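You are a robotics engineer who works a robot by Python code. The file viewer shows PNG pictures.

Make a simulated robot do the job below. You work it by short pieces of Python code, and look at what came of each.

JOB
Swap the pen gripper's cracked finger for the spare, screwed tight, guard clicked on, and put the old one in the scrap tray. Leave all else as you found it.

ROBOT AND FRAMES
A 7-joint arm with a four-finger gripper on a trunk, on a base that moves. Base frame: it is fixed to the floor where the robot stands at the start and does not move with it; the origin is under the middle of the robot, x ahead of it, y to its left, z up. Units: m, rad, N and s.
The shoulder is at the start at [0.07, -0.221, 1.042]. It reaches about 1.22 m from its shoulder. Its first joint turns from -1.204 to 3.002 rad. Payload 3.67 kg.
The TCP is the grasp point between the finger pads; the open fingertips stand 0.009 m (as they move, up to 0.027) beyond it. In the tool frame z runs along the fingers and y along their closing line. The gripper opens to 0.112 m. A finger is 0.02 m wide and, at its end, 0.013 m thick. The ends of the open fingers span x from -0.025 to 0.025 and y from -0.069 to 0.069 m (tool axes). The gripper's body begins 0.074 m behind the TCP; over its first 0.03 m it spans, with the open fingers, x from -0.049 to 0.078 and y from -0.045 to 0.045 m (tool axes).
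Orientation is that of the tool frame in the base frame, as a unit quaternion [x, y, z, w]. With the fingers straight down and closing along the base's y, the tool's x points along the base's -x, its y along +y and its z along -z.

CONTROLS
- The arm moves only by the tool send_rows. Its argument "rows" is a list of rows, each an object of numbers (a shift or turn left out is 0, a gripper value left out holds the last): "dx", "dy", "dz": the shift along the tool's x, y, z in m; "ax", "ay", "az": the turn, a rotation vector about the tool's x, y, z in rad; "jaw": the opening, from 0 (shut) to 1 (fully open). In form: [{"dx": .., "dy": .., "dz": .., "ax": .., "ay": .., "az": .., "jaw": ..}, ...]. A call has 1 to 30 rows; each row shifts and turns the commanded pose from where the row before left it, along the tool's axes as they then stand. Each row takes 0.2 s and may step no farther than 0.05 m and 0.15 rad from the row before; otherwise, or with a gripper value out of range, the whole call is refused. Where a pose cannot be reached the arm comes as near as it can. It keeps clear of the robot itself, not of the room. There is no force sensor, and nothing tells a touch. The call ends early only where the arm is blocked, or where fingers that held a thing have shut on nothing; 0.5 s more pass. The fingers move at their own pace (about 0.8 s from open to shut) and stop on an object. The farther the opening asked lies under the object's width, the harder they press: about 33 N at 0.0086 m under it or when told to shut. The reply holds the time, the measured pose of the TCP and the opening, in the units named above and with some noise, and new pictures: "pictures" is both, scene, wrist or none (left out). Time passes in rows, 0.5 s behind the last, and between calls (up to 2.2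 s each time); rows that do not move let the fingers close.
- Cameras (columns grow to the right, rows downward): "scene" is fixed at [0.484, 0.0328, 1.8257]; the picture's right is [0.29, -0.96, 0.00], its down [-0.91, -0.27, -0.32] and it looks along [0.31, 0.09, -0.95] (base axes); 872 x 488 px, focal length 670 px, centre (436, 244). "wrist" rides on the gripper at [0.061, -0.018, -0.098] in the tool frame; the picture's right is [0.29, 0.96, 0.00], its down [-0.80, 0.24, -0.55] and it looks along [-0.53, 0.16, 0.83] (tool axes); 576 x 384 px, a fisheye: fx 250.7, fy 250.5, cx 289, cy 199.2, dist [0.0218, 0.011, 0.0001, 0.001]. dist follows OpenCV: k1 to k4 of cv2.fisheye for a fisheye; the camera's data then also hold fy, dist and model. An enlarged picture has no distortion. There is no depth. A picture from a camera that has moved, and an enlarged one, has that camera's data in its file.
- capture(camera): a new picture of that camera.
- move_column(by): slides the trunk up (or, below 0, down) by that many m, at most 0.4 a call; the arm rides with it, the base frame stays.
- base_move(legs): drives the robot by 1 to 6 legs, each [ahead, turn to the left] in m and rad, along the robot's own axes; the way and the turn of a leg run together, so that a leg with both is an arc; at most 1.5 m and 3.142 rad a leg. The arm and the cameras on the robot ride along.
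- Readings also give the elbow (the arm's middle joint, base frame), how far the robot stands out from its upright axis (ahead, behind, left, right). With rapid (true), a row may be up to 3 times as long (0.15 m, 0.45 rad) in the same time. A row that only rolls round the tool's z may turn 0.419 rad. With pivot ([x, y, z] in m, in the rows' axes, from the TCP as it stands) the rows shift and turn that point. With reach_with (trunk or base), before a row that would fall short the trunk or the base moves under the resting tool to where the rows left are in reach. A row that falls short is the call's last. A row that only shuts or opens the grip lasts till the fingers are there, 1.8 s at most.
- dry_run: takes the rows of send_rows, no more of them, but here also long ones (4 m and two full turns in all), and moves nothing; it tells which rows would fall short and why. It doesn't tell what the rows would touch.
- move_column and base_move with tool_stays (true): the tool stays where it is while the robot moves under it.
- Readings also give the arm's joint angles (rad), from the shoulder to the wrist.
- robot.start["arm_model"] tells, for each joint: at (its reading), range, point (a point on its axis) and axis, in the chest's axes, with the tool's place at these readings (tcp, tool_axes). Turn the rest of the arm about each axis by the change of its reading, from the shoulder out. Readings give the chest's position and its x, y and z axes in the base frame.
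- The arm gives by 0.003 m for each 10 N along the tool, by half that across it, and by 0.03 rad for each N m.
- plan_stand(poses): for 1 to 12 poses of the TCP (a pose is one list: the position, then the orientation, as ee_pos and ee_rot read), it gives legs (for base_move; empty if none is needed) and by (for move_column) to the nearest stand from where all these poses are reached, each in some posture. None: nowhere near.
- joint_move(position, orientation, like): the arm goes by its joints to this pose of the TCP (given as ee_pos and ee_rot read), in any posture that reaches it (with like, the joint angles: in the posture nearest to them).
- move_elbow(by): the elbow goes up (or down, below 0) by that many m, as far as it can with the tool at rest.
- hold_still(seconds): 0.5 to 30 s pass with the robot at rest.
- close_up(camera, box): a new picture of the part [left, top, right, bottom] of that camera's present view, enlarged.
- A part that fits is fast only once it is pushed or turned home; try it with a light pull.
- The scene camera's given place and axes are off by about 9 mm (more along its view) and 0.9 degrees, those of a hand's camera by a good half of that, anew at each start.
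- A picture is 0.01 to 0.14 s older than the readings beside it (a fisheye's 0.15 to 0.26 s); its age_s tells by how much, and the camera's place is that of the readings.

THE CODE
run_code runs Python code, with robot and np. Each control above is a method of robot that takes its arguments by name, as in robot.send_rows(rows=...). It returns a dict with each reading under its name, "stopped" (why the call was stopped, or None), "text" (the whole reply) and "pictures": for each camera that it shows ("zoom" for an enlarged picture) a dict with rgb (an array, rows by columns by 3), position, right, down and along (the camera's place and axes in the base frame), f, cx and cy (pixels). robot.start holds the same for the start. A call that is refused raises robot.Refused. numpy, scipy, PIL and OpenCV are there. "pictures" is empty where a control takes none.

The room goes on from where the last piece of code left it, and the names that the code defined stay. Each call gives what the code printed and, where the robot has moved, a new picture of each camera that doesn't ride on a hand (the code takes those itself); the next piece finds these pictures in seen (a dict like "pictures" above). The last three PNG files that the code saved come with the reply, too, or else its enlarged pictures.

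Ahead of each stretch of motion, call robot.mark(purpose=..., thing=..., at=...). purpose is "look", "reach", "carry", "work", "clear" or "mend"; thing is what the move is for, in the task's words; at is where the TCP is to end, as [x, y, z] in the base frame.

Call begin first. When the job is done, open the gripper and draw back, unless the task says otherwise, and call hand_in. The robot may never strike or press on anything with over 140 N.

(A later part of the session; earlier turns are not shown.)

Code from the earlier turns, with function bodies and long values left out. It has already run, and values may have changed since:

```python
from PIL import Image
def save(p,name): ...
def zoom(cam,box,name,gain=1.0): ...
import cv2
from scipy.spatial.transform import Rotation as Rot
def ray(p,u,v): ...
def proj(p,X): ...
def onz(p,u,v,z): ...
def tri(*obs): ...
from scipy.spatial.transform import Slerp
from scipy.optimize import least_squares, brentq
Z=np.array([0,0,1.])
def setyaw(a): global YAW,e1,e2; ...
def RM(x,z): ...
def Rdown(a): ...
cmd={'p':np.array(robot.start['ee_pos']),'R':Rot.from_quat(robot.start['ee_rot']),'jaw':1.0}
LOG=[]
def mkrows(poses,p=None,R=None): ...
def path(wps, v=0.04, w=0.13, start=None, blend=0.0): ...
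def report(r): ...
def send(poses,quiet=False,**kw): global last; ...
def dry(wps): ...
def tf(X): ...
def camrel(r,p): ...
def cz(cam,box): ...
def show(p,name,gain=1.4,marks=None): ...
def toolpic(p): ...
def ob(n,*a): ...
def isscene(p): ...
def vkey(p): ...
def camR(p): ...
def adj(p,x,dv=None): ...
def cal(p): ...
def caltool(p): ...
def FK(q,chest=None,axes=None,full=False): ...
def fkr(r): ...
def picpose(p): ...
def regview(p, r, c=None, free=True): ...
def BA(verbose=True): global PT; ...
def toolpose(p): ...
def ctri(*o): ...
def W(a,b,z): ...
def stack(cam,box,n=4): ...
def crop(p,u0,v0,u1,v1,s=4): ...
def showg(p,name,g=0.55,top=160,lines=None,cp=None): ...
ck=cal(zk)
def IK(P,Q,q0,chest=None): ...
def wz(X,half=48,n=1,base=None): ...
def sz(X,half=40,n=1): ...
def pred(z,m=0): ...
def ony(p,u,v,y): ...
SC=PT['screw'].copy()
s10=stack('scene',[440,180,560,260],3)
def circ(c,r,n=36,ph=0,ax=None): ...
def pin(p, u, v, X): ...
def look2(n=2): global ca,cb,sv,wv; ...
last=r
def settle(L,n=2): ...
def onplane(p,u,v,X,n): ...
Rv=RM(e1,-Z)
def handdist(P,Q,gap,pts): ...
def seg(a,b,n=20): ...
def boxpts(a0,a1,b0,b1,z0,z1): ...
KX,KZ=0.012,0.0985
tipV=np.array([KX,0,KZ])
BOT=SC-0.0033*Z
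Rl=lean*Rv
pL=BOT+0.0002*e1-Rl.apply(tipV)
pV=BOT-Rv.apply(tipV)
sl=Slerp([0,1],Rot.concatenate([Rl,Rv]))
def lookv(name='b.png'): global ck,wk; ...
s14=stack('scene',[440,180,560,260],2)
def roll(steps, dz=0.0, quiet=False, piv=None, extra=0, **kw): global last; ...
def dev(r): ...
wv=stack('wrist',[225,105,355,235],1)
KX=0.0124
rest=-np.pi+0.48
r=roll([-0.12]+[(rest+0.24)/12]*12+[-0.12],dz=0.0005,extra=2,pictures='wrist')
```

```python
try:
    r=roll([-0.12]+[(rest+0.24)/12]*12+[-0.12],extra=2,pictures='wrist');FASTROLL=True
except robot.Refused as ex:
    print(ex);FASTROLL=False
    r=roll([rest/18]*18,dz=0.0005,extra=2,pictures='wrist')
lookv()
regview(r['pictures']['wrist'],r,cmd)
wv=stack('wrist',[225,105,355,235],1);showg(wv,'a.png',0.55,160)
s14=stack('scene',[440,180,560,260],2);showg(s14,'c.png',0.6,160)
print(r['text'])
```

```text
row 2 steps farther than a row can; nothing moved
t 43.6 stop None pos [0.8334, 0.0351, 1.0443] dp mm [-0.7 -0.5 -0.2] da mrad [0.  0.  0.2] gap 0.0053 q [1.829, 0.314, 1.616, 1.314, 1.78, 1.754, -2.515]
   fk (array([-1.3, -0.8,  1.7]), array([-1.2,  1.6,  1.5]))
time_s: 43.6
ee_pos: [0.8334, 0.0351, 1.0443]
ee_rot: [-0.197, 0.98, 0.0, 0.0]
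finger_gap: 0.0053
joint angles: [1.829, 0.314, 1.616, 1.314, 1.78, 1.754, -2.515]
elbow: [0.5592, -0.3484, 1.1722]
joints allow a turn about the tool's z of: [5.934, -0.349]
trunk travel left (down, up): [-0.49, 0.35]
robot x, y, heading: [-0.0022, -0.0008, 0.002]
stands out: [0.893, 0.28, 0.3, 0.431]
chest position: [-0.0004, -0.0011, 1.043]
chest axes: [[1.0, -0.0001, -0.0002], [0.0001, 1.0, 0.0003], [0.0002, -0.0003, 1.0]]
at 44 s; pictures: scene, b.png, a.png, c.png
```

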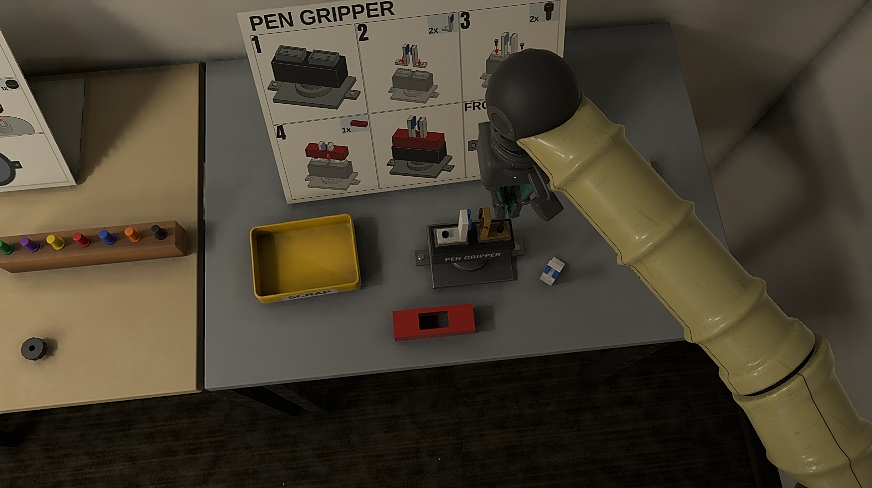

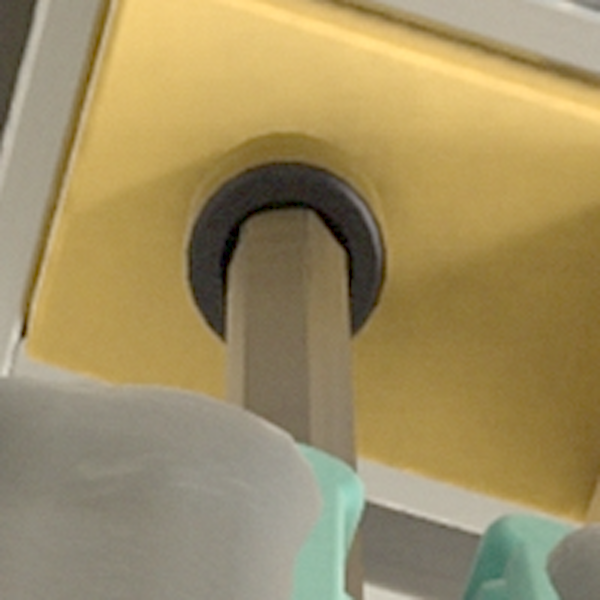

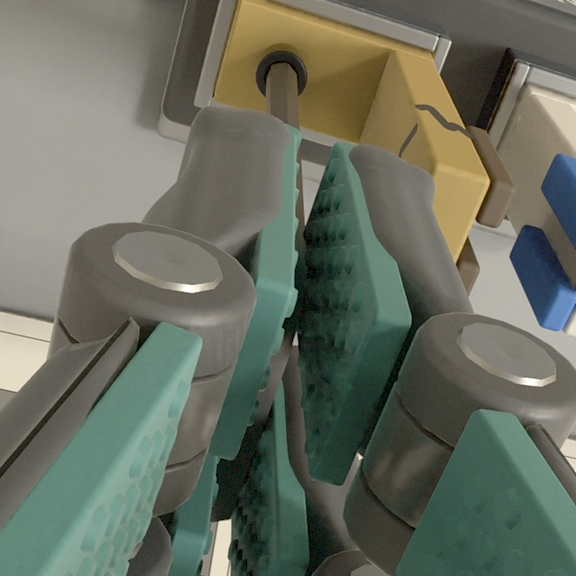

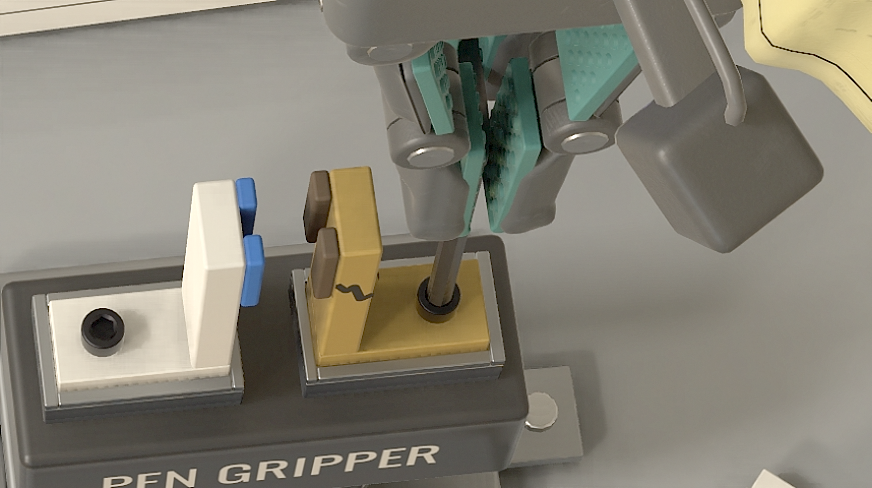

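```python
from scipy.ndimage import map_coordinates, gaussian_filter
def gray(p): return np.asarray(p['rgb'],float)[...,:2].mean(2)
def shift(ref,cur,mask,sig=0.8,x0=(0,0)):
    a=gaussian_filter(gray(ref),sig);b=gaussian_filter(gray(cur),sig);v,u=np.nonzero(mask)
    f=lambda x:(map_coordinates(b,[v+x[1],u+x[0]],order=1)*x[2]+x[3]-a[v,u])
    return least_squares(f,[x0[0]+0.01,x0[1]+0.01,1,0],loss='soft_l1',f_scale=3,diff_step=None).x[:2]
vv,uu=np.mgrid[:488,:872]
rr=np.hypot(uu-438.5,(vv-295.5)/0.92)
mHead=(rr>17)&(rr<25)&((vv>298)|(np.abs(uu-440)>17))
mRef=(np.hypot(uu-103,vv-329)<30)
def rise(cur):
    d=shift(s10,cur,mHead)-shift(s10,cur,mRef);k=(proj(cal(s10),SC+0.001*Z)-proj(cal(s10),SC));return d,k,d@k/(k@k)
print(rise(s14))
showg(crop(s14,395,230,485,335,7),'a.png',0.6,70)
print('screw in tool',onz(caltool(ck),286,261,KZ-0.0033)*1e3)
```

```text
(array([ 0.1254, -0.6152]), array([ 0.4567, -1.5475]), np.float64(0.3877017563312212))
screw in tool [12.5724 -0.8115 95.2   ]
at 44 s; pictures: a.png
```

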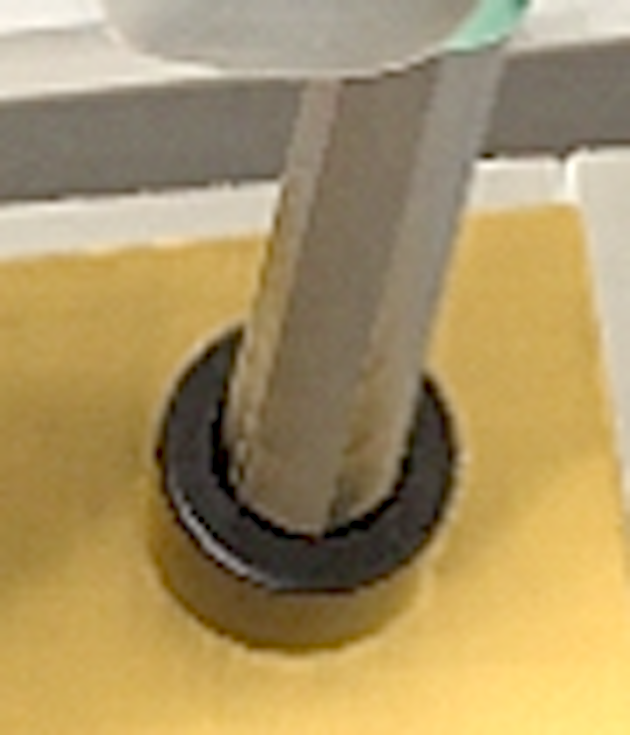

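```python
H=0.0005   # rise of the screw
AX=SC.copy()
def Ryaw(th): return Rv*Rot.from_rotvec([0,0,th])   # th: clockwise from above
def keypose(th,h,off=np.zeros(3)):
    # tip at height h over the seated screw's top
    R=Ryaw(th);return AX+off+h*Z-R.apply([KX,KY,KZ]),R
KY=0.0
def rawsend(rows,p,R,**kw):
    global last
    r=robot.send_rows(rows=rows,**kw);last=r;cmd['p'],cmd['R']=np.array(p),R
    LOG.append((dict(cmd),{k:v for k,v in r.items() if k!='pictures'}))
    if r['stopped']:print(r['text'])
    report(r);return r
def rewind(th0,th1,hov,off=np.zeros(3)):
    p0=cmd['p'];R0=cmd['R'];up=p0+0.006*Z;up2=p0+0.010*Z
    side=max(0,(tf(up2)[1]-tf(AX)[1])+0.003);up2=up2-side*e2
    rows=mkrows([(p0+0.003*Z,R0,None),(up,R0,None),(up2,R0,None)])
    d=th1-th0;wts=np.r_[0.5,np.ones(int(np.ceil(abs(d)/0.41))-1),0.5];rows+=[dict(az=float(a)) for a in d*wts/wts.sum()]
    p1,R1=keypose(th1,hov,off)
    rows+=mkrows([(p1+0.002*Z,R1,None),(p1,R1,None),(p1,R1,None),(p1,R1,None)],up2,R1)
    return rawsend(rows,p1,R1,pictures='wrist')
TH=np.radians(126)
r=rewind(-np.pi,TH,H+0.003);regview(r['pictures']['wrist'],r,cmd)
lookv()
s14=stack('scene',[440,180,560,260],2);showg(crop(s14,395,230,485,335,7),'c.png',0.6,70)
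```

```text
t 48.2 stop None pos [0.8234, 0.0427, 1.0505] dp mm [-1.8  0.1 -1. ] da mrad [ 2.8 -0.3  0.8] gap 0.0053 q [2.145, 0.251, 1.119, 1.332, 2.183, 1.454, 2.716]
at 48 s; pictures: scene, b.png, c.png
```

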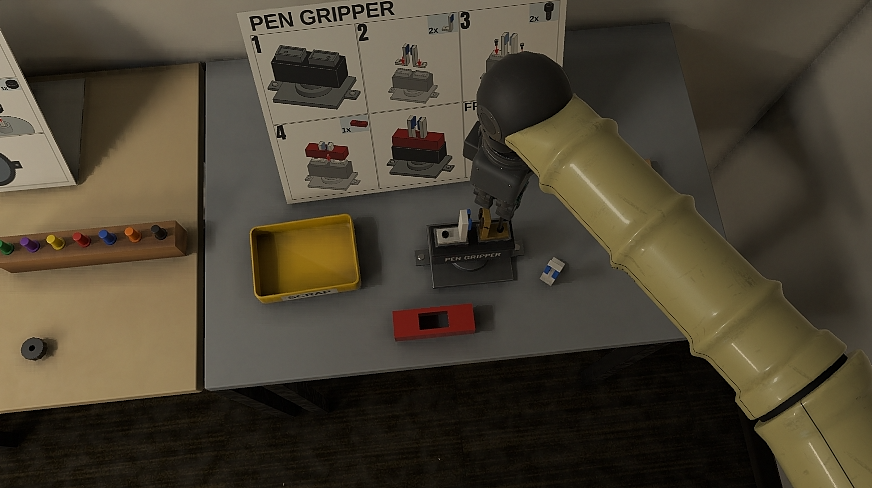

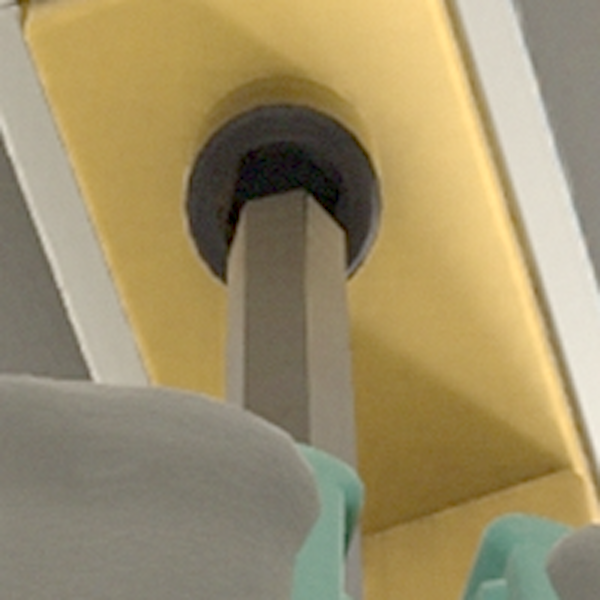

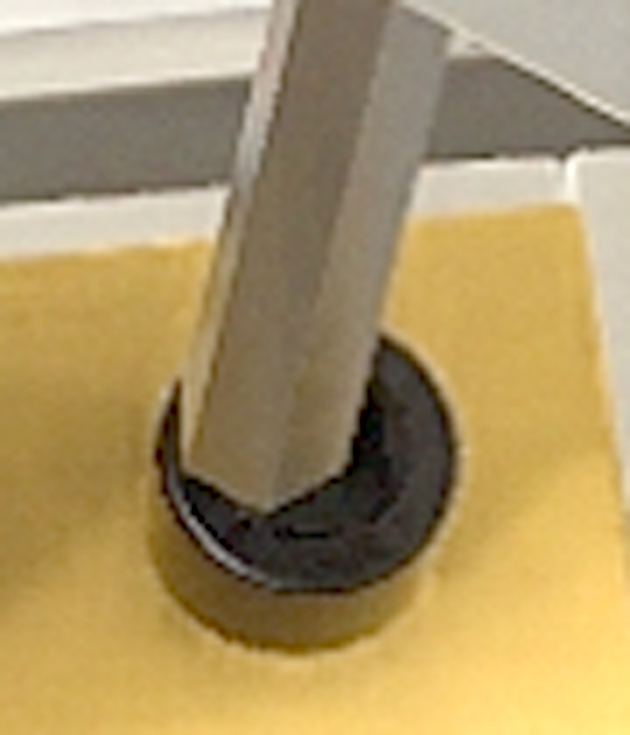

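```python
cb=crop(s14,395,230,485,335,7)
pin(ck,284,202,onz(cal(cb),308,456,SC[2]+H))
S=ctri((ck,284,202),(cb,308,456))[0]
K,e=ctri((ck,286.5,245),(cb,268,428));d=tf(K)-tf(S);print('tip-screw',d*1e3,e)
ct=caltool(ck);kt=onz(ct,286.5,245,KZ);st=onz(ct,284,202,KZ+d[2]);print(kt*1e3,st*1e3, (tf(SC+cmd['R'].apply(kt-st))-tf(SC))*1e3)
for uv in [(247,201),(305,189),(346,232),(227,258)]:
    q=onz(ct,*uv,KZ)-kt;print('key',np.degrees(np.arctan2(q[1],q[0])).round(1),np.linalg.norm(q)*1e3)
def rect(p,cp,c,ux,uy,half=0.008,n=640):
    g=np.linspace(-half,half,n);X=c+g[None,:,None]*ux+g[:,None,None]*uy-cp['position']
    zc=X@cp['along'];u=cp['cx']+cp['f']*(X@cp['right'])/zc;v=cp['cy']+cp['f']*(X@cp['down'])/zc
    return {'rgb':cv2.remap(np.asarray(p['rgb'],np.float32),u.astype(np.float32),v.astype(np.float32),cv2.INTER_CUBIC)}
def fithead(p,cp,c,ux,uy,angs=np.arange(-115,116,5),R0=0.005):
    g=gaussian_filter(gray(p),0.6)
    for it in range(3):
        pts=[]
        for a in np.radians(angs):
            rs=np.linspace(R0-0.0022/(it+1),R0+0.0022/(it+1),60);X=c+np.outer(rs,np.cos(a)*ux+np.sin(a)*uy)-cp['position']
            zc=X@cp['along'];u=cp['cx']+cp['f']*(X@cp['right'])/zc;v=cp['cy']+cp['f']*(X@cp['down'])/zc
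            pr=np.log(map_coordinates(g,[v,u],order=1)+8);k=np.argmax(np.gradient(gaussian_filter(pr,1.5)));pts.append(rs[k]*np.array([np.cos(a),np.sin(a)]))
        pts=np.array(pts)*1e3;s=least_squares(lambda x:np.hypot(*(pts-x[:2]).T)-x[2],[0,0,5],loss='cauchy',f_scale=0.08)
        c=c+(s.x[0]*ux+s.x[1]*uy)*1e-3
    return c,s.x[2],np.median(np.abs(s.fun))
ex,ey=np.array([1.,0,0]),np.array([0,1.,0])
wk=stack('wrist',[241,76,337,172],5)
c_,r_,e_=fithead(wk,caltool(wk),np.array([KX,0,KZ+d[2]]),ex,ey);print(c_*1e3,r_,e_)
def showhex(p,c,name,top=40):
    im=rect(p,caltool(p),c,ey,-ex);a=(np.clip(im['rgb']/top,0,1)**0.6*255).astype(np.uint8).copy()
    for k in range(6):
        t=np.radians(60*k);v=np.array([np.sin(t),-np.cos(t)]);cv2.line(a,tuple((319.5+v*150).astype(int).tolist()),tuple((319.5+v*250).astype(int).tolist()),(0,255,0),1)
    Image.fromarray(a).save(name)
showhex(wk,c_,'a.png')
```

```text
pin mm [-0.45  1.31  0.35]
tip-screw [0.3634 1.4631 2.0551] [0. 0.]
[12.4598 -0.7425 98.5   ] [ 13.8821  -1.2988 100.5551] [0.3859 1.4776 2.0551]
key -59.4 2.8463065272814787
key 1.6 2.8157994844588483
key 60.9 2.972085745645738
key -119.1 2.9821611410581146
[ 13.8147  -1.3513 100.5551] 4.7275664988477555 0.031226922790985157
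at 48 s; pictures: a.png
```

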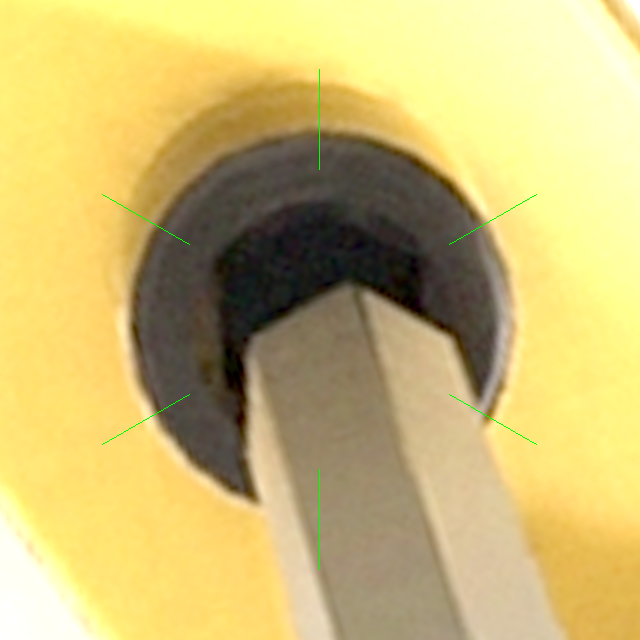

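```python
TIP=kt.copy()
OFF=-d[0]*e1-d[1]*e2;ZO=0.003-d[2]
print(dev(last),OFF,ZO)
def headfit(z,n=2,ang=np.arange(-115,116,5)):
    global wk
    wk=stack('wrist',[241,76,337,172],n);return fithead(wk,caltool(wk),np.array([TIP[0],TIP[1],z]),ex,ey,ang)
def insert(th,H,off,press=0.0007):
    L=[[*keypose(th,H+ZO+h,off),None] for h in (0.0013,0.0,-0.002,-0.0033-press)]
    r=send(settle(L,1));c=headfit(KZ-0.0033);print('seat',(c[0]-TIP)[:2]*1e3,c[1:],dev(r));return c
c=insert(TH,H,OFF);lookv()
s14=stack('scene',[440,180,560,260],2);showg(crop(s14,395,230,485,335,7),'c.png',0.6,70)
```

```text
(array([-0.5,  0.9, -1.3]), array([ 3.7, -0.1,  2.2])) [ 0.0002 -0.0015 -0.    ] 0.000944868399897267
t 49.2 stop None pos [0.8255, 0.0405, 1.045] dp mm [ 0.  -0.6 -0.4] da mrad [ 2.8 -0.3  0.8] gap 0.0053 q [2.14, 0.255, 1.115, 1.335, 2.18, 1.449, 2.714]
seat [ 0.5611 -0.0619] (np.float64(4.715519033447339), np.float64(0.024276998436344677)) (array([ 0.9, -0.9, -1. ]), array([3.5, 2. , 1.6]))
at 49 s; pictures: scene, b.png, c.png
```

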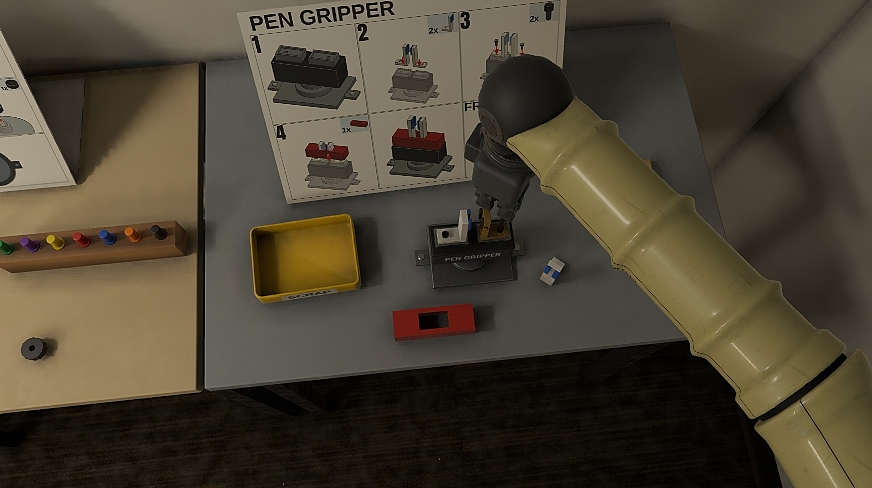

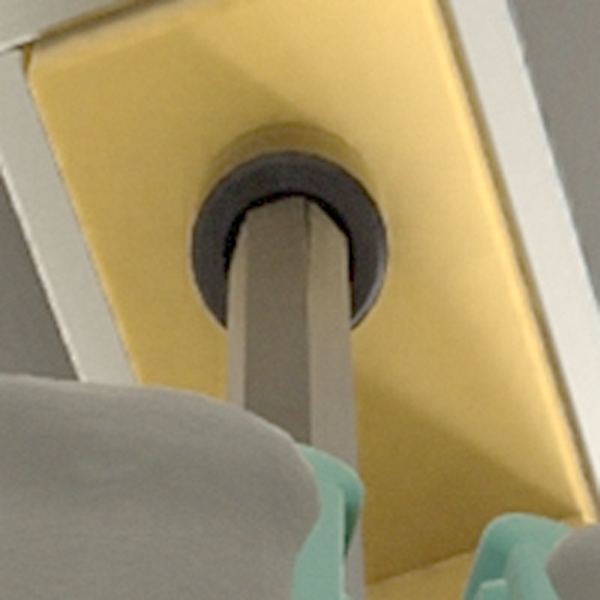

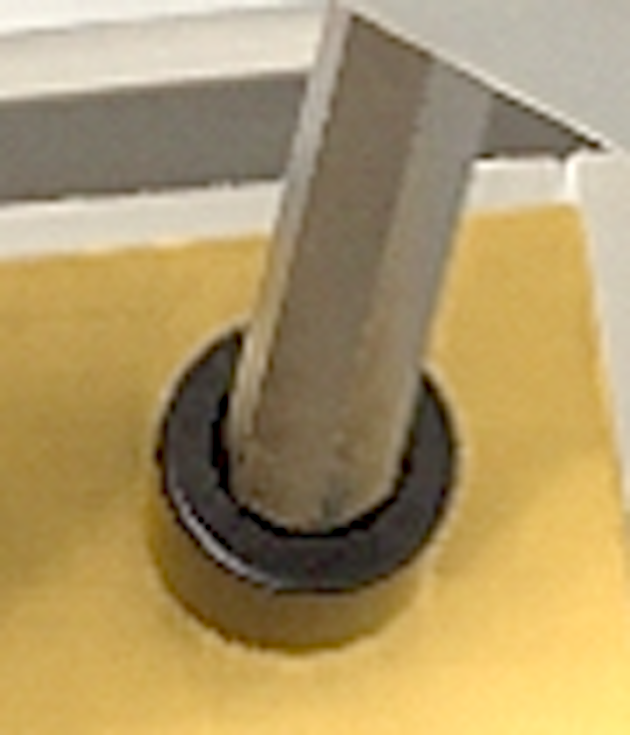

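```python
def offs(th):
    a=np.interp(th,[-np.pi,0,TH],[0.0004,0.0002,OFF@e1]);b=np.interp(th,[-np.pi,0,TH],[0.0,-0.0008,OFF@e2]);return a*e1+b*e2
def zoff(th): return np.interp(th,[-np.pi,0,TH],[-0.0004,-0.0004,-0.0002])
def stroke(th0,th1,H0,H1,step=0.148,**kw):
    n=int(np.ceil(abs(th1-th0)/step));L=[]
    for s in np.arange(1,n+1)/n:
        th=th0+s*(th1-th0);L.append([*keypose(th,H0+s*(H1-H0)-0.0033+zoff(th),offs(th)),None])
    L=settle(L,2)
    if len(L)>30:
        r=send(L[:18],quiet=True)
        if r['stopped']:return r
        L=L[18:]
    return send(L,**kw)
r=stroke(TH,-np.pi,H,H+0.00083);H+=0.00083
c=headfit(KZ-0.0033);print('seat',(c[0]-TIP)[:2]*1e3,c[1:],dev(r));lookv()
s14=stack('scene',[440,180,560,260],2);showg(crop(s14,395,230,485,335,7),'c.png',0.6,70);print(rise(s14))
```

```text
t 57.5 stop None pos [0.8336, 0.0363, 1.0463] dp mm [-0.6  0.8  0.7] da mrad [-4.7  3.1  6.1] gap 0.0053 q [1.824, 0.311, 1.625, 1.309, 1.773, 1.765, -2.52]
seat [ 0.1982 -0.3372] (np.float64(4.763513475989493), np.float64(0.016563866659674353)) (array([ 0.1, -0.2, -0.2]), array([-5.3,  3.6,  5.3]))
(array([ 0.5178, -1.8999]), array([ 0.4567, -1.5475]), np.float64(1.220239415961403))
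at 58 s; pictures: scene, b.png, c.png
```

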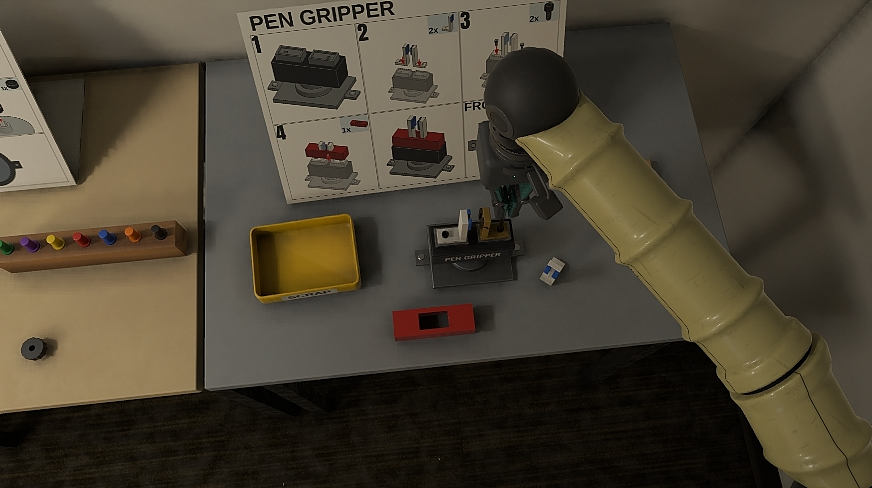

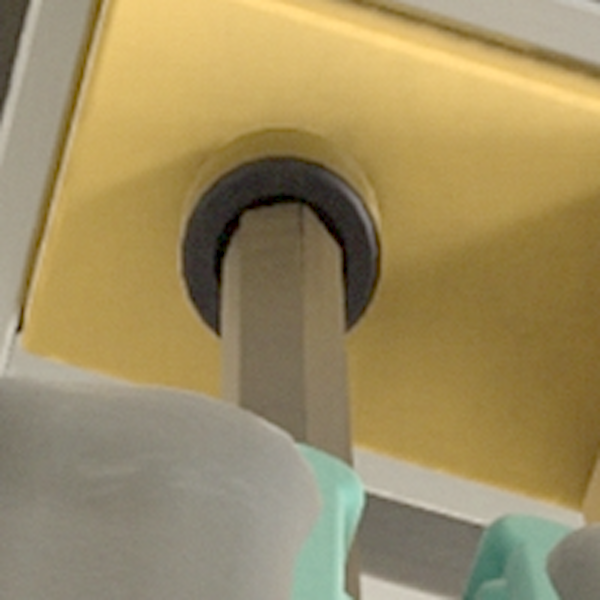

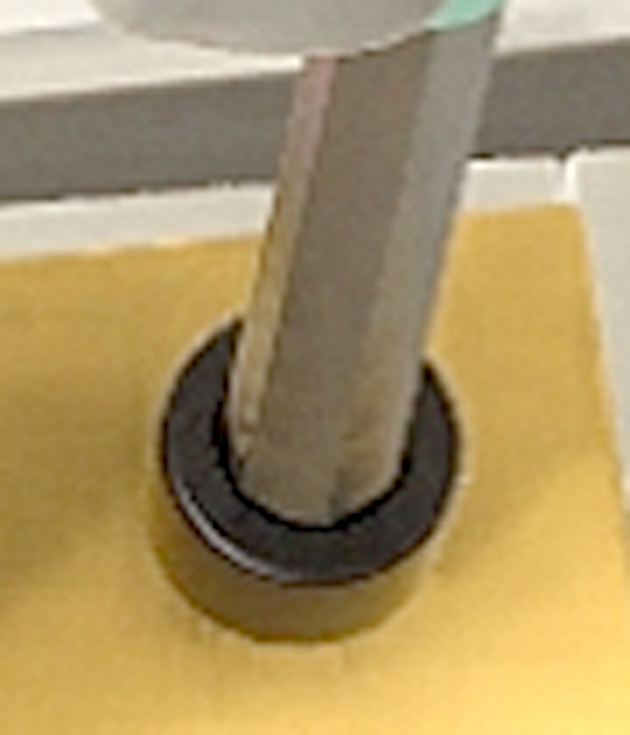

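```python
r=rewind(-np.pi,TH,H+0.003,OFF);regview(r['pictures']['wrist'],r,cmd);print(dev(r))
c=headfit(KZ+0.0021,3);print(c[0]*1e3,c[1:]);wRef=wk;ck=crop(wk,190,190,390,390,3);showg(ck,'b.png',0.55,90);showhex(wk,c[0],'a.png')
sRef=stack('scene',[440,180,560,260],3);cb=crop(sRef,395,230,485,335,7);showg(cb,'c.png',0.6,70)
```

```text
t 62.1 stop None pos [0.8261, 0.0421, 1.0514] dp mm [ 0.6  1.  -0.9] da mrad [ 4.  -1.9 -2. ] gap 0.0053 q [2.136, 0.255, 1.133, 1.326, 2.171, 1.464, 2.719]
(array([ 0.9,  0.6, -0.7]), array([ 4.3, -0.5, -0.4]))
[ 13.3622   0.2641 100.6   ] (np.float64(4.737012433627801), np.float64(0.02336626416812848))
at 62 s; pictures: scene, b.png, a.png, c.png
```

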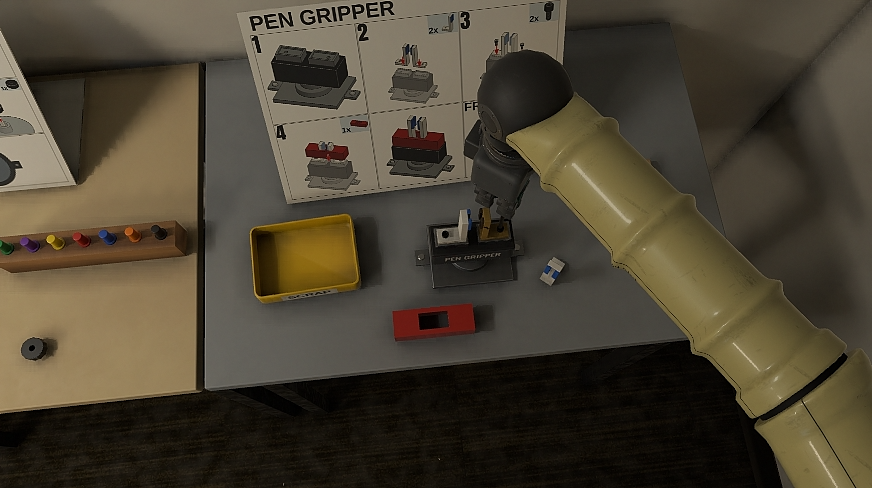

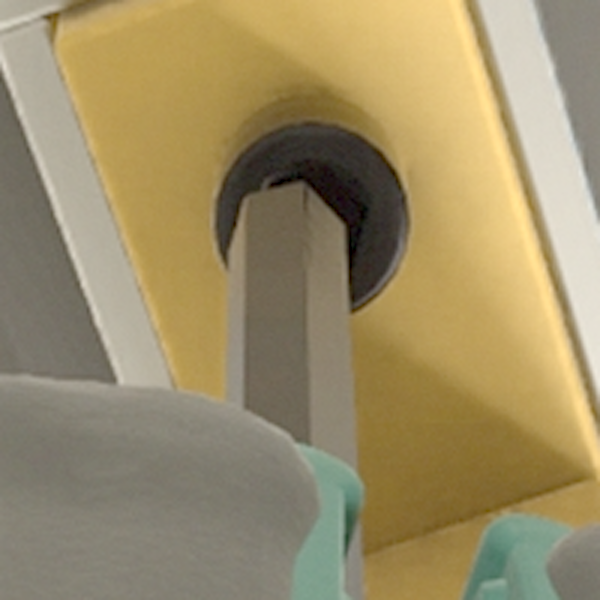

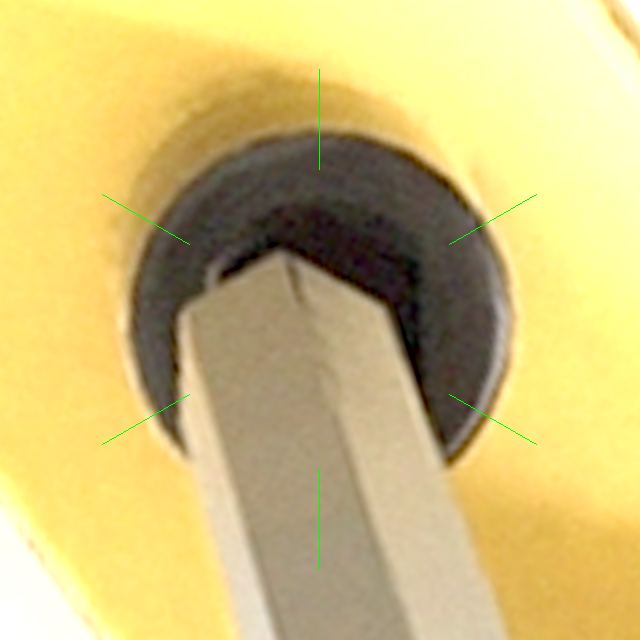

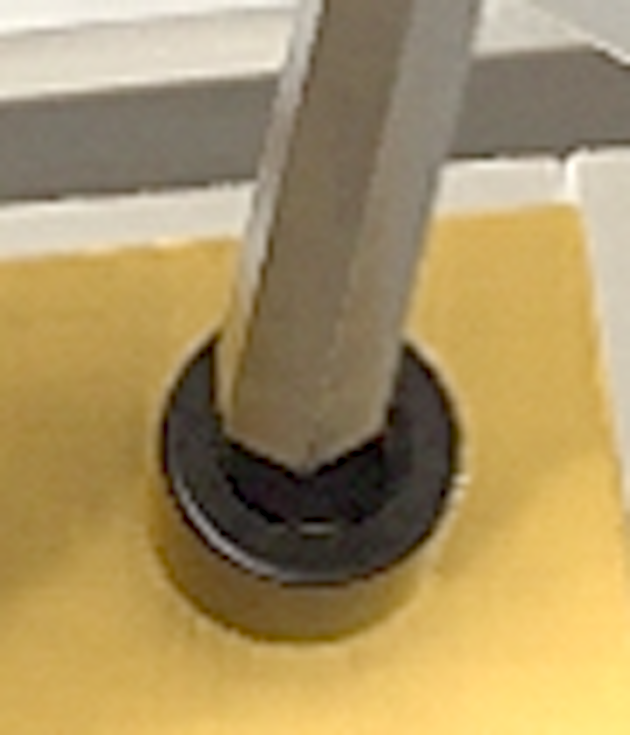

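```python
def uncrop(u,v,u0=190,v0=190,s=3): return u0+(u+.5)/s-.5,v0+(v+.5)/s-.5
def fittip(p,guess):
    # fit the two leading edges of the key's end (bright on the dark head)
    ct=caltool(p);g=np.log(gaussian_filter(gray(p),0.7)+8);best=None;Rr=0.00289
    cs=[np.array([np.cos(a),np.sin(a),0])*Rr for a in np.radians([-60,0,60])]
    pts=[];ns=[]
    for a,b in zip(cs[:-1],cs[1:]):
        n=(a+b)/np.linalg.norm(a+b)
        for s in np.linspace(0.1,0.9,12):pts.append(a+(b-a)*s);ns.append(n)
    pts=np.array(pts);ns=np.array(ns)
    def samp(X):
        X=X-ct['position'];zc=X@ct['along'];return map_coordinates(g,[ct['cy']+ct['f']*(X@ct['down'])/zc,ct['cx']+ct['f']*(X@ct['right'])/zc],order=1)
    for dx in np.arange(-1.2,1.21,0.05):
        for dy in np.arange(-1.2,1.21,0.05):
            c=guess+np.array([dx,dy,0])*1e-3;sc=np.mean(samp(c+pts-ns*0.00012)-samp(c+pts+ns*0.00012))
            if best is None or sc>best[0]:best=(sc,c)
    return best[1],best[0]
t_,sc=fittip(wRef,TIP);print(t_*1e3,sc,onz(caltool(ck),286.5,238,KZ)*1e3)
hu=proj(caltool(wRef),c[0]);pin(wRef,*hu,SC+0.00122*Z)
K,e=ctri((ck,286.5,238),(cb,304,391));print((tf(K)-tf(SC+0.00122*Z))*1e3,e)
TIP=onz(caltool(ck),286.5,238,KZ);TB=TIP-t_
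hov=K[2]-SC[2]-0.00122
cH=onz(caltool(wRef),*hu,KZ+hov);corr=cmd['R'].apply(np.r_[(cH-TIP)[:2],0]);print(corr*1e3)
ZO=0.0004
c=insert(TH,H,OFF+corr);lookv('a.png')
```

```text
[12.8098 -0.7925 98.5   ] 0.5984871240243231 [12.781  -0.8404 98.5   ]
pin mm [-0.23  1.18  0.32]
[1.4094 0.1448 1.0423] [0.0001 0.0001]
[-1.1814 -0.5885  0.    ]
t 63.2 stop None pos [0.8241, 0.0417, 1.0464] dp mm [-0.2  1.2  0.7] da mrad [ 5.6 -0.7  0.8] gap 0.0053 q [2.133, 0.258, 1.131, 1.335, 2.168, 1.456, 2.721]
seat [ 0.2862 -0.0231] (np.float64(4.699180789271021), np.float64(0.029897705603647573)) (array([1. , 0.9, 0.7]), array([ 5.4, -0.4,  1.7]))
at 63 s; pictures: scene, a.png
```

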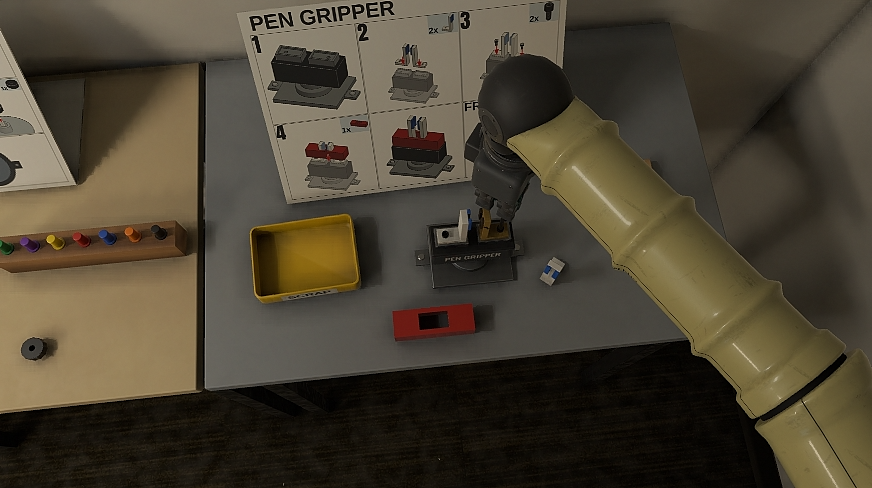

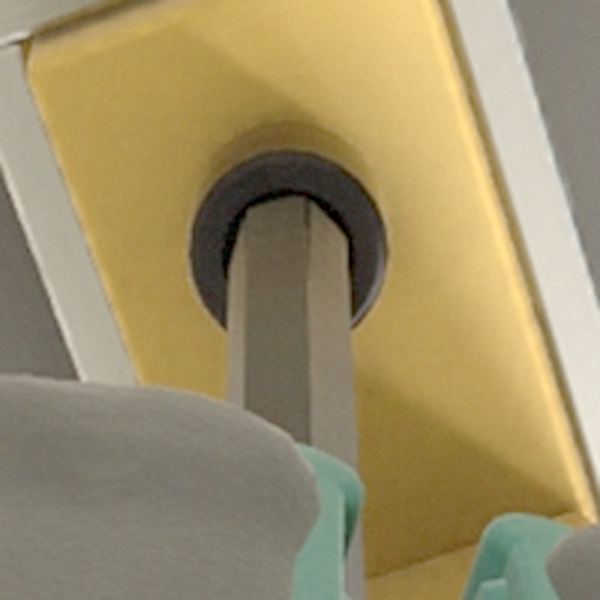

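```python
OFF=OFF+corr*0.6
def rise(cur,guess=0):
    k=(proj(cal(s10),SC+0.001*Z)-proj(cal(s10),SC));d=shift(s10,cur,mHead,x0=k*guess*1e3)-shift(s10,cur,mRef);h=d@k/(k@k);return h,d-h*k
def after():
    global s14
    c=headfit(KZ-0.0033);s14=stack('scene',[440,180,560,260],2);h,e=rise(s14,H)
    print('end seat',(c[0]-TIP)[:2]*1e3,'rise',h,e,'expected',H*1e3);return h*1e-3
def centre(hov=0.002):
    global TIP
    c=headfit(KZ+hov,2);t_,sc=fittip(wk,TIP);corr=cmd['R'].apply(np.r_[(c[0]-t_)[:2],0])
    print('tip',t_[:2]*1e3,round(sc,2),'corr',corr[:2]*1e3,'fit',np.round(c[1:],3))
    ok=sc>0.3 and c[2]<0.08 and abs(c[1]-4.74)<0.2 and np.linalg.norm(corr)<0.0025
    if ok:TIP=t_
    return corr,ok
def outcycle():
    global H,OFF
    r=rewind(-np.pi,TH,H+0.0035,OFF)
    if r['stopped']:return False
    corr,ok=centre(0.0022)
    if not ok:return False
    c=insert(TH,H,OFF+corr);OFF=OFF+0.4*corr
    if np.linalg.norm((c[0]-TIP)[:2])>0.0006 or last['stopped']:return False
    r=stroke(TH,-np.pi,H,H+0.00083);H+=0.00083
    h=after();return (not r['stopped']) and abs(h-H)<0.0003
r=stroke(TH,-np.pi,H,H+0.00083);H+=0.00083
h=after()
if abs(h-H)<0.0003: print(outcycle())
lookv();showg(crop(s14,395,230,485,335,7),'c.png',0.6,70)
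```

```text
t 71.4 stop None pos [0.8348, 0.0352, 1.0468] dp mm [ 0.6 -0.3  0.3] da mrad [-5.5  7.1  0.2] gap 0.0053 q [1.826, 0.307, 1.623, 1.304, 1.775, 1.766, -2.519]
end seat [ 0.052  -0.2786] rise 2.0300478063864404 [-0.0515 -0.0152] expected 2.16
t 76.1 stop None pos [0.8275, 0.0424, 1.0512] dp mm [ 2.7  1.7 -2.5] da mrad [ 5.6 -0.7 -2. ] gap 0.0053 q [2.133, 0.258, 1.138, 1.33, 2.166, 1.464, 2.723]
tip [12.881  -0.8404] 0.67 corr [-0.4243  0.4468] fit [4.749 0.033]
t 77.2 stop None pos [0.8258, 0.0418, 1.0465] dp mm [ 1.5  0.6 -0.1] da mrad [ 2.8 -0.3 -0.8] gap 0.0053 q [2.128, 0.258, 1.136, 1.333, 2.164, 1.459, 2.724]
seat [0.0507 0.2053] (np.float64(4.72885371295361), np.float64(0.034815865988963246)) (array([2.5, 0.8, 1.6]), array([5.5, 0.9, 0.1]))
t 86.0 stop None pos [0.8336, 0.0357, 1.0476] dp mm [-0.6  0.2  0.3] da mrad [-4.3  1.2 -2.1] gap 0.0053 q [1.827, 0.309, 1.621, 1.307, 1.777, 1.763, -2.513]
end seat [-0.0697 -0.3883] rise 2.924560104912218 [-0.1147 -0.0338] expected 2.99
True
at 86 s; pictures: scene, b.png, c.png
```

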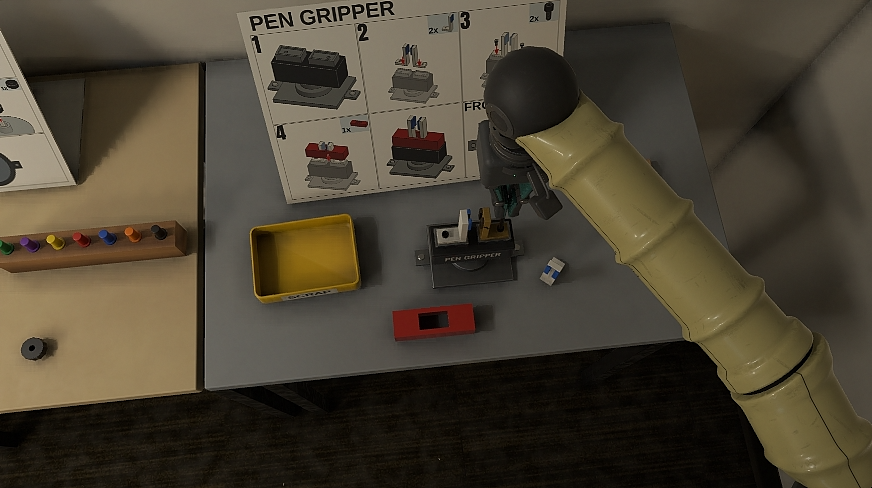

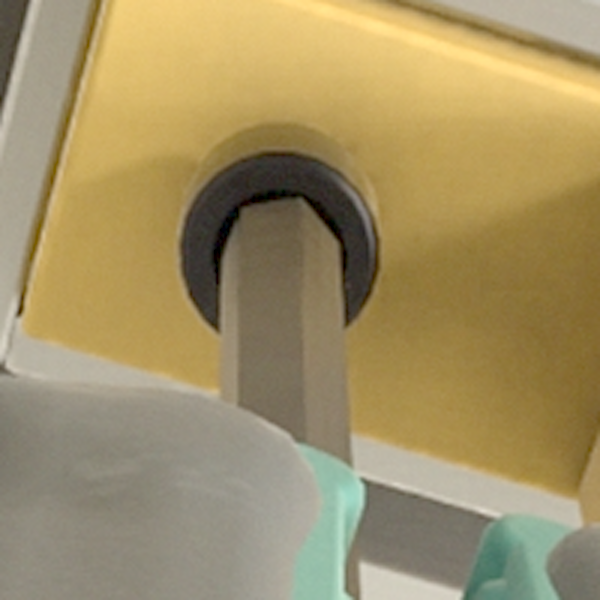

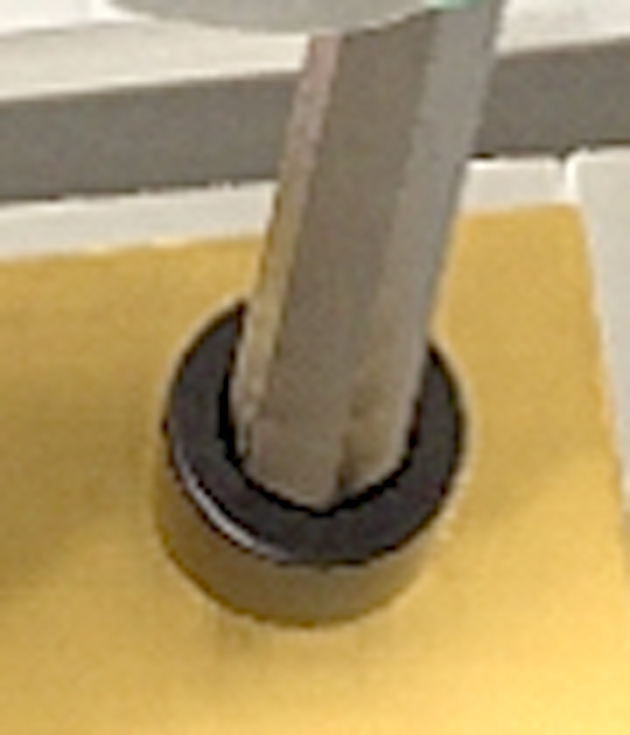

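```python
print(outcycle())
lookv();showg(crop(s14,395,230,485,335,7),'c.png',0.6,70)
```

```text
t 90.7 stop None pos [0.8269, 0.0415, 1.0516] dp mm [ 2.3  0.6 -2.9] da mrad [ 2.5 -3.1 -2. ] gap 0.0053 q [2.124, 0.262, 1.154, 1.33, 2.15, 1.475, 2.731]
tip [12.881  -0.8404] 0.68 corr [-0.1371 -0.5851] fit [4.725 0.029]
t 91.9 stop None pos [0.8257, 0.0409, 1.0478] dp mm [1.3 0.6 0.4] da mrad [ 5.3 -3.5 -2. ] gap 0.0053 q [2.121, 0.264, 1.152, 1.335, 2.149, 1.466, 2.733]
seat [-0.0794  0.2993] (np.float64(4.7530541919556555), np.float64(0.02461903941064847)) (array([0.5, 1.1, 1. ]), array([ 6.4, -3.1, -2.5]))
t 100.1 stop None pos [0.8344, 0.0357, 1.049] dp mm [0.2 0.2 0.9] da mrad [-4.7  3.1 -8. ] gap 0.0053 q [1.82, 0.309, 1.635, 1.302, 1.768, 1.772, -2.51]
end seat [0.1593 0.1303] rise 3.8518770690990083 [-0.1169 -0.0345] expected 3.82
True
at 100 s; pictures: scene, b.png, c.png
```

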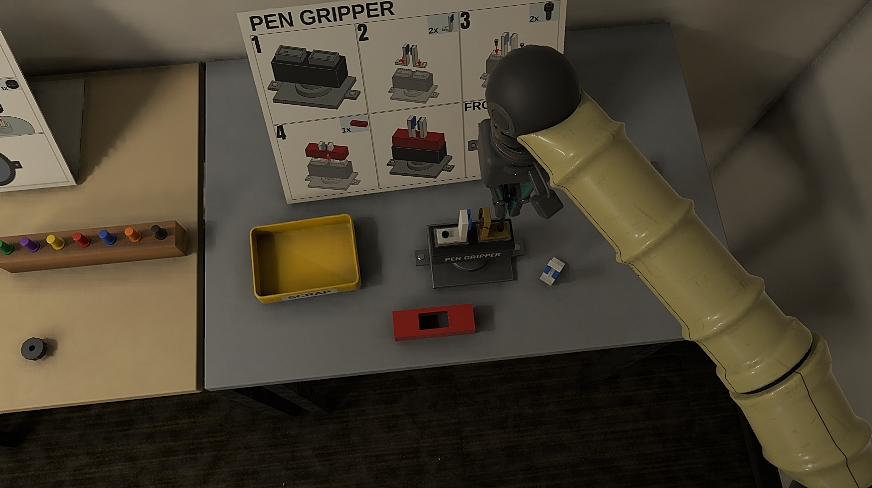

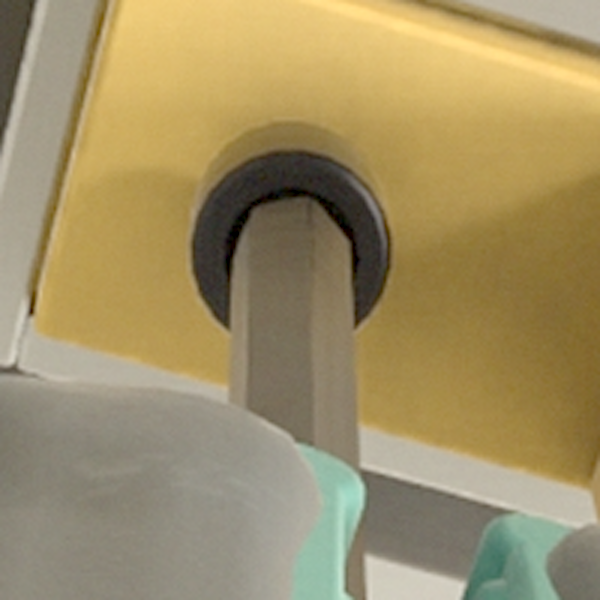

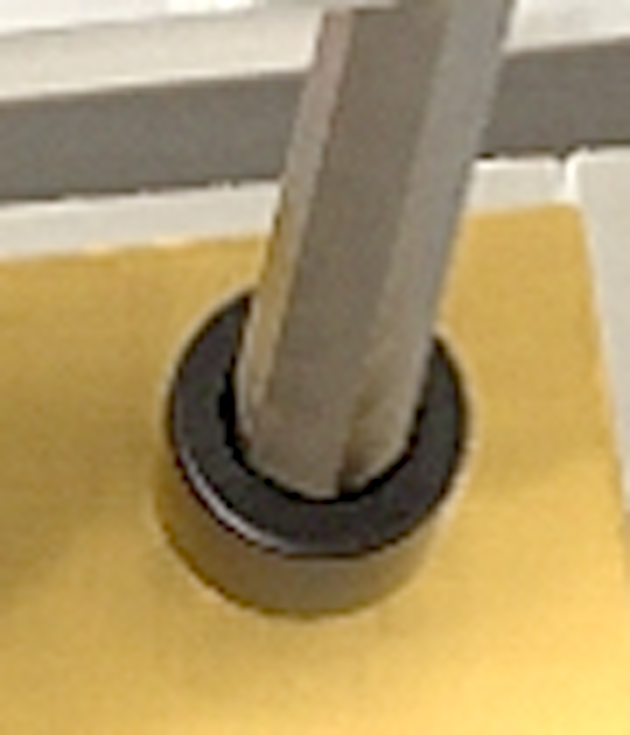

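```python
print(outcycle())
lookv();showg(crop(s14,395,230,485,335,7),'c.png',0.6,70)
```

```text
t 104.7 stop None pos [0.826, 0.0408, 1.0534] dp mm [ 1.5  0.1 -1.9] da mrad [ 3.7 -4.7 -4.8] gap 0.0053 q [2.124, 0.265, 1.155, 1.332, 2.15, 1.473, 2.733]
tip [13.681  -0.6404] 0.57 corr [-0.1717  1.8712] fit [4.765 0.025]
t 105.7 stop None pos [0.8262, 0.0434, 1.0479] dp mm [ 1.8  0.8 -0.3] da mrad [-3.1 -2.5 -4.8] gap 0.0053 q [2.121, 0.257, 1.152, 1.33, 2.147, 1.473, 2.737]
seat [ 0.0802 -0.0897] (np.float64(4.720478392624752), np.float64(0.02660389047501699)) (array([0.3, 0.7, 0.6]), array([-1.8, -2.8, -4.7]))
t 114.1 stop None pos [0.8361, 0.0358, 1.0484] dp mm [ 1.9  0.3 -0.6] da mrad [ 3.5  2.7 -6.1] gap 0.0053 q [1.813, 0.311, 1.646, 1.304, 1.763, 1.773, -2.51]
end seat [-0.2696 -0.6346] rise 5.034321315788522 [-0.4842 -0.1429] expected 4.6499999999999995
False
at 114 s; pictures: scene, b.png, c.png
```

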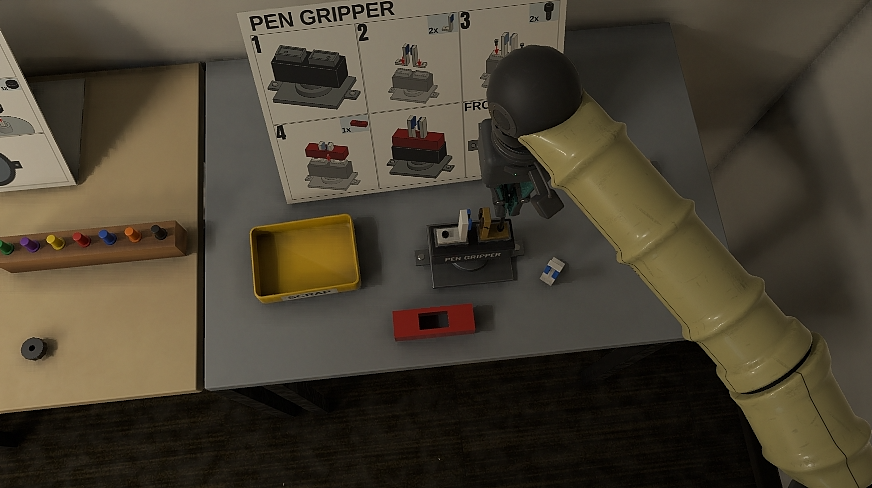

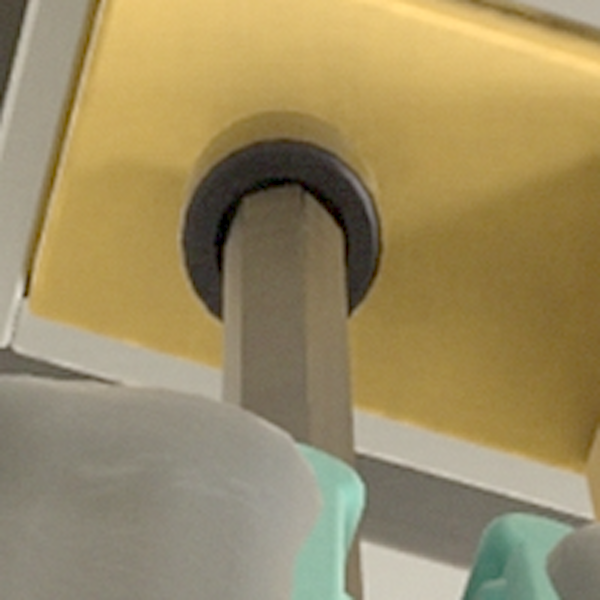

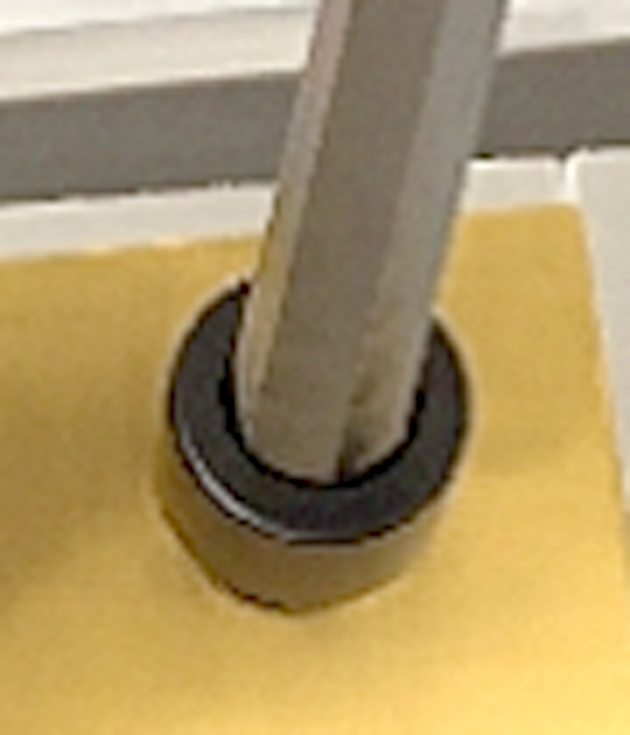

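```python
OFF=OFF+Ryaw(TH).apply([0.0005,0,0]);KX=0.0129
print(outcycle())
lookv();showg(crop(s14,395,230,485,335,7),'c.png',0.6,70)
```

```text
t 118.6 stop None pos [0.8256, 0.0426, 1.0531] dp mm [ 1.1  1.2 -3.1] da mrad [ 3.5  5.3 -3.6] gap 0.0053 q [2.115, 0.262, 1.168, 1.321, 2.145, 1.491, 2.733]
tip [13.731  -0.7904] 0.66 corr [-0.0806  0.6324] fit [4.755 0.023]
t 119.7 stop None pos [0.8277, 0.0444, 1.0494] dp mm [3.3 2.3 0.3] da mrad [-1.2  1.6 -3.6] gap 0.0053 q [2.112, 0.258, 1.164, 1.325, 2.14, 1.484, 2.735]
seat [0.0165 0.0718] (np.float64(4.715178788028045), np.float64(0.027066196284948774)) (array([ 0.9,  1.5, -0.8]), array([-2.6,  2.5, -1. ]))
t 127.9 stop None pos [0.8357, 0.0364, 1.0476] dp mm [ 1.1  0.7 -2.2] da mrad [-3.5  7.4 -6.1] gap 0.0053 q [1.817, 0.304, 1.641, 1.297, 1.766, 1.778, -2.513]
end seat [-0.2846 -0.6637] rise 4.778479200788778 [-1.2126 -0.3579] expected 5.4799999999999995
False
at 128 s; pictures: scene, b.png, c.png
```

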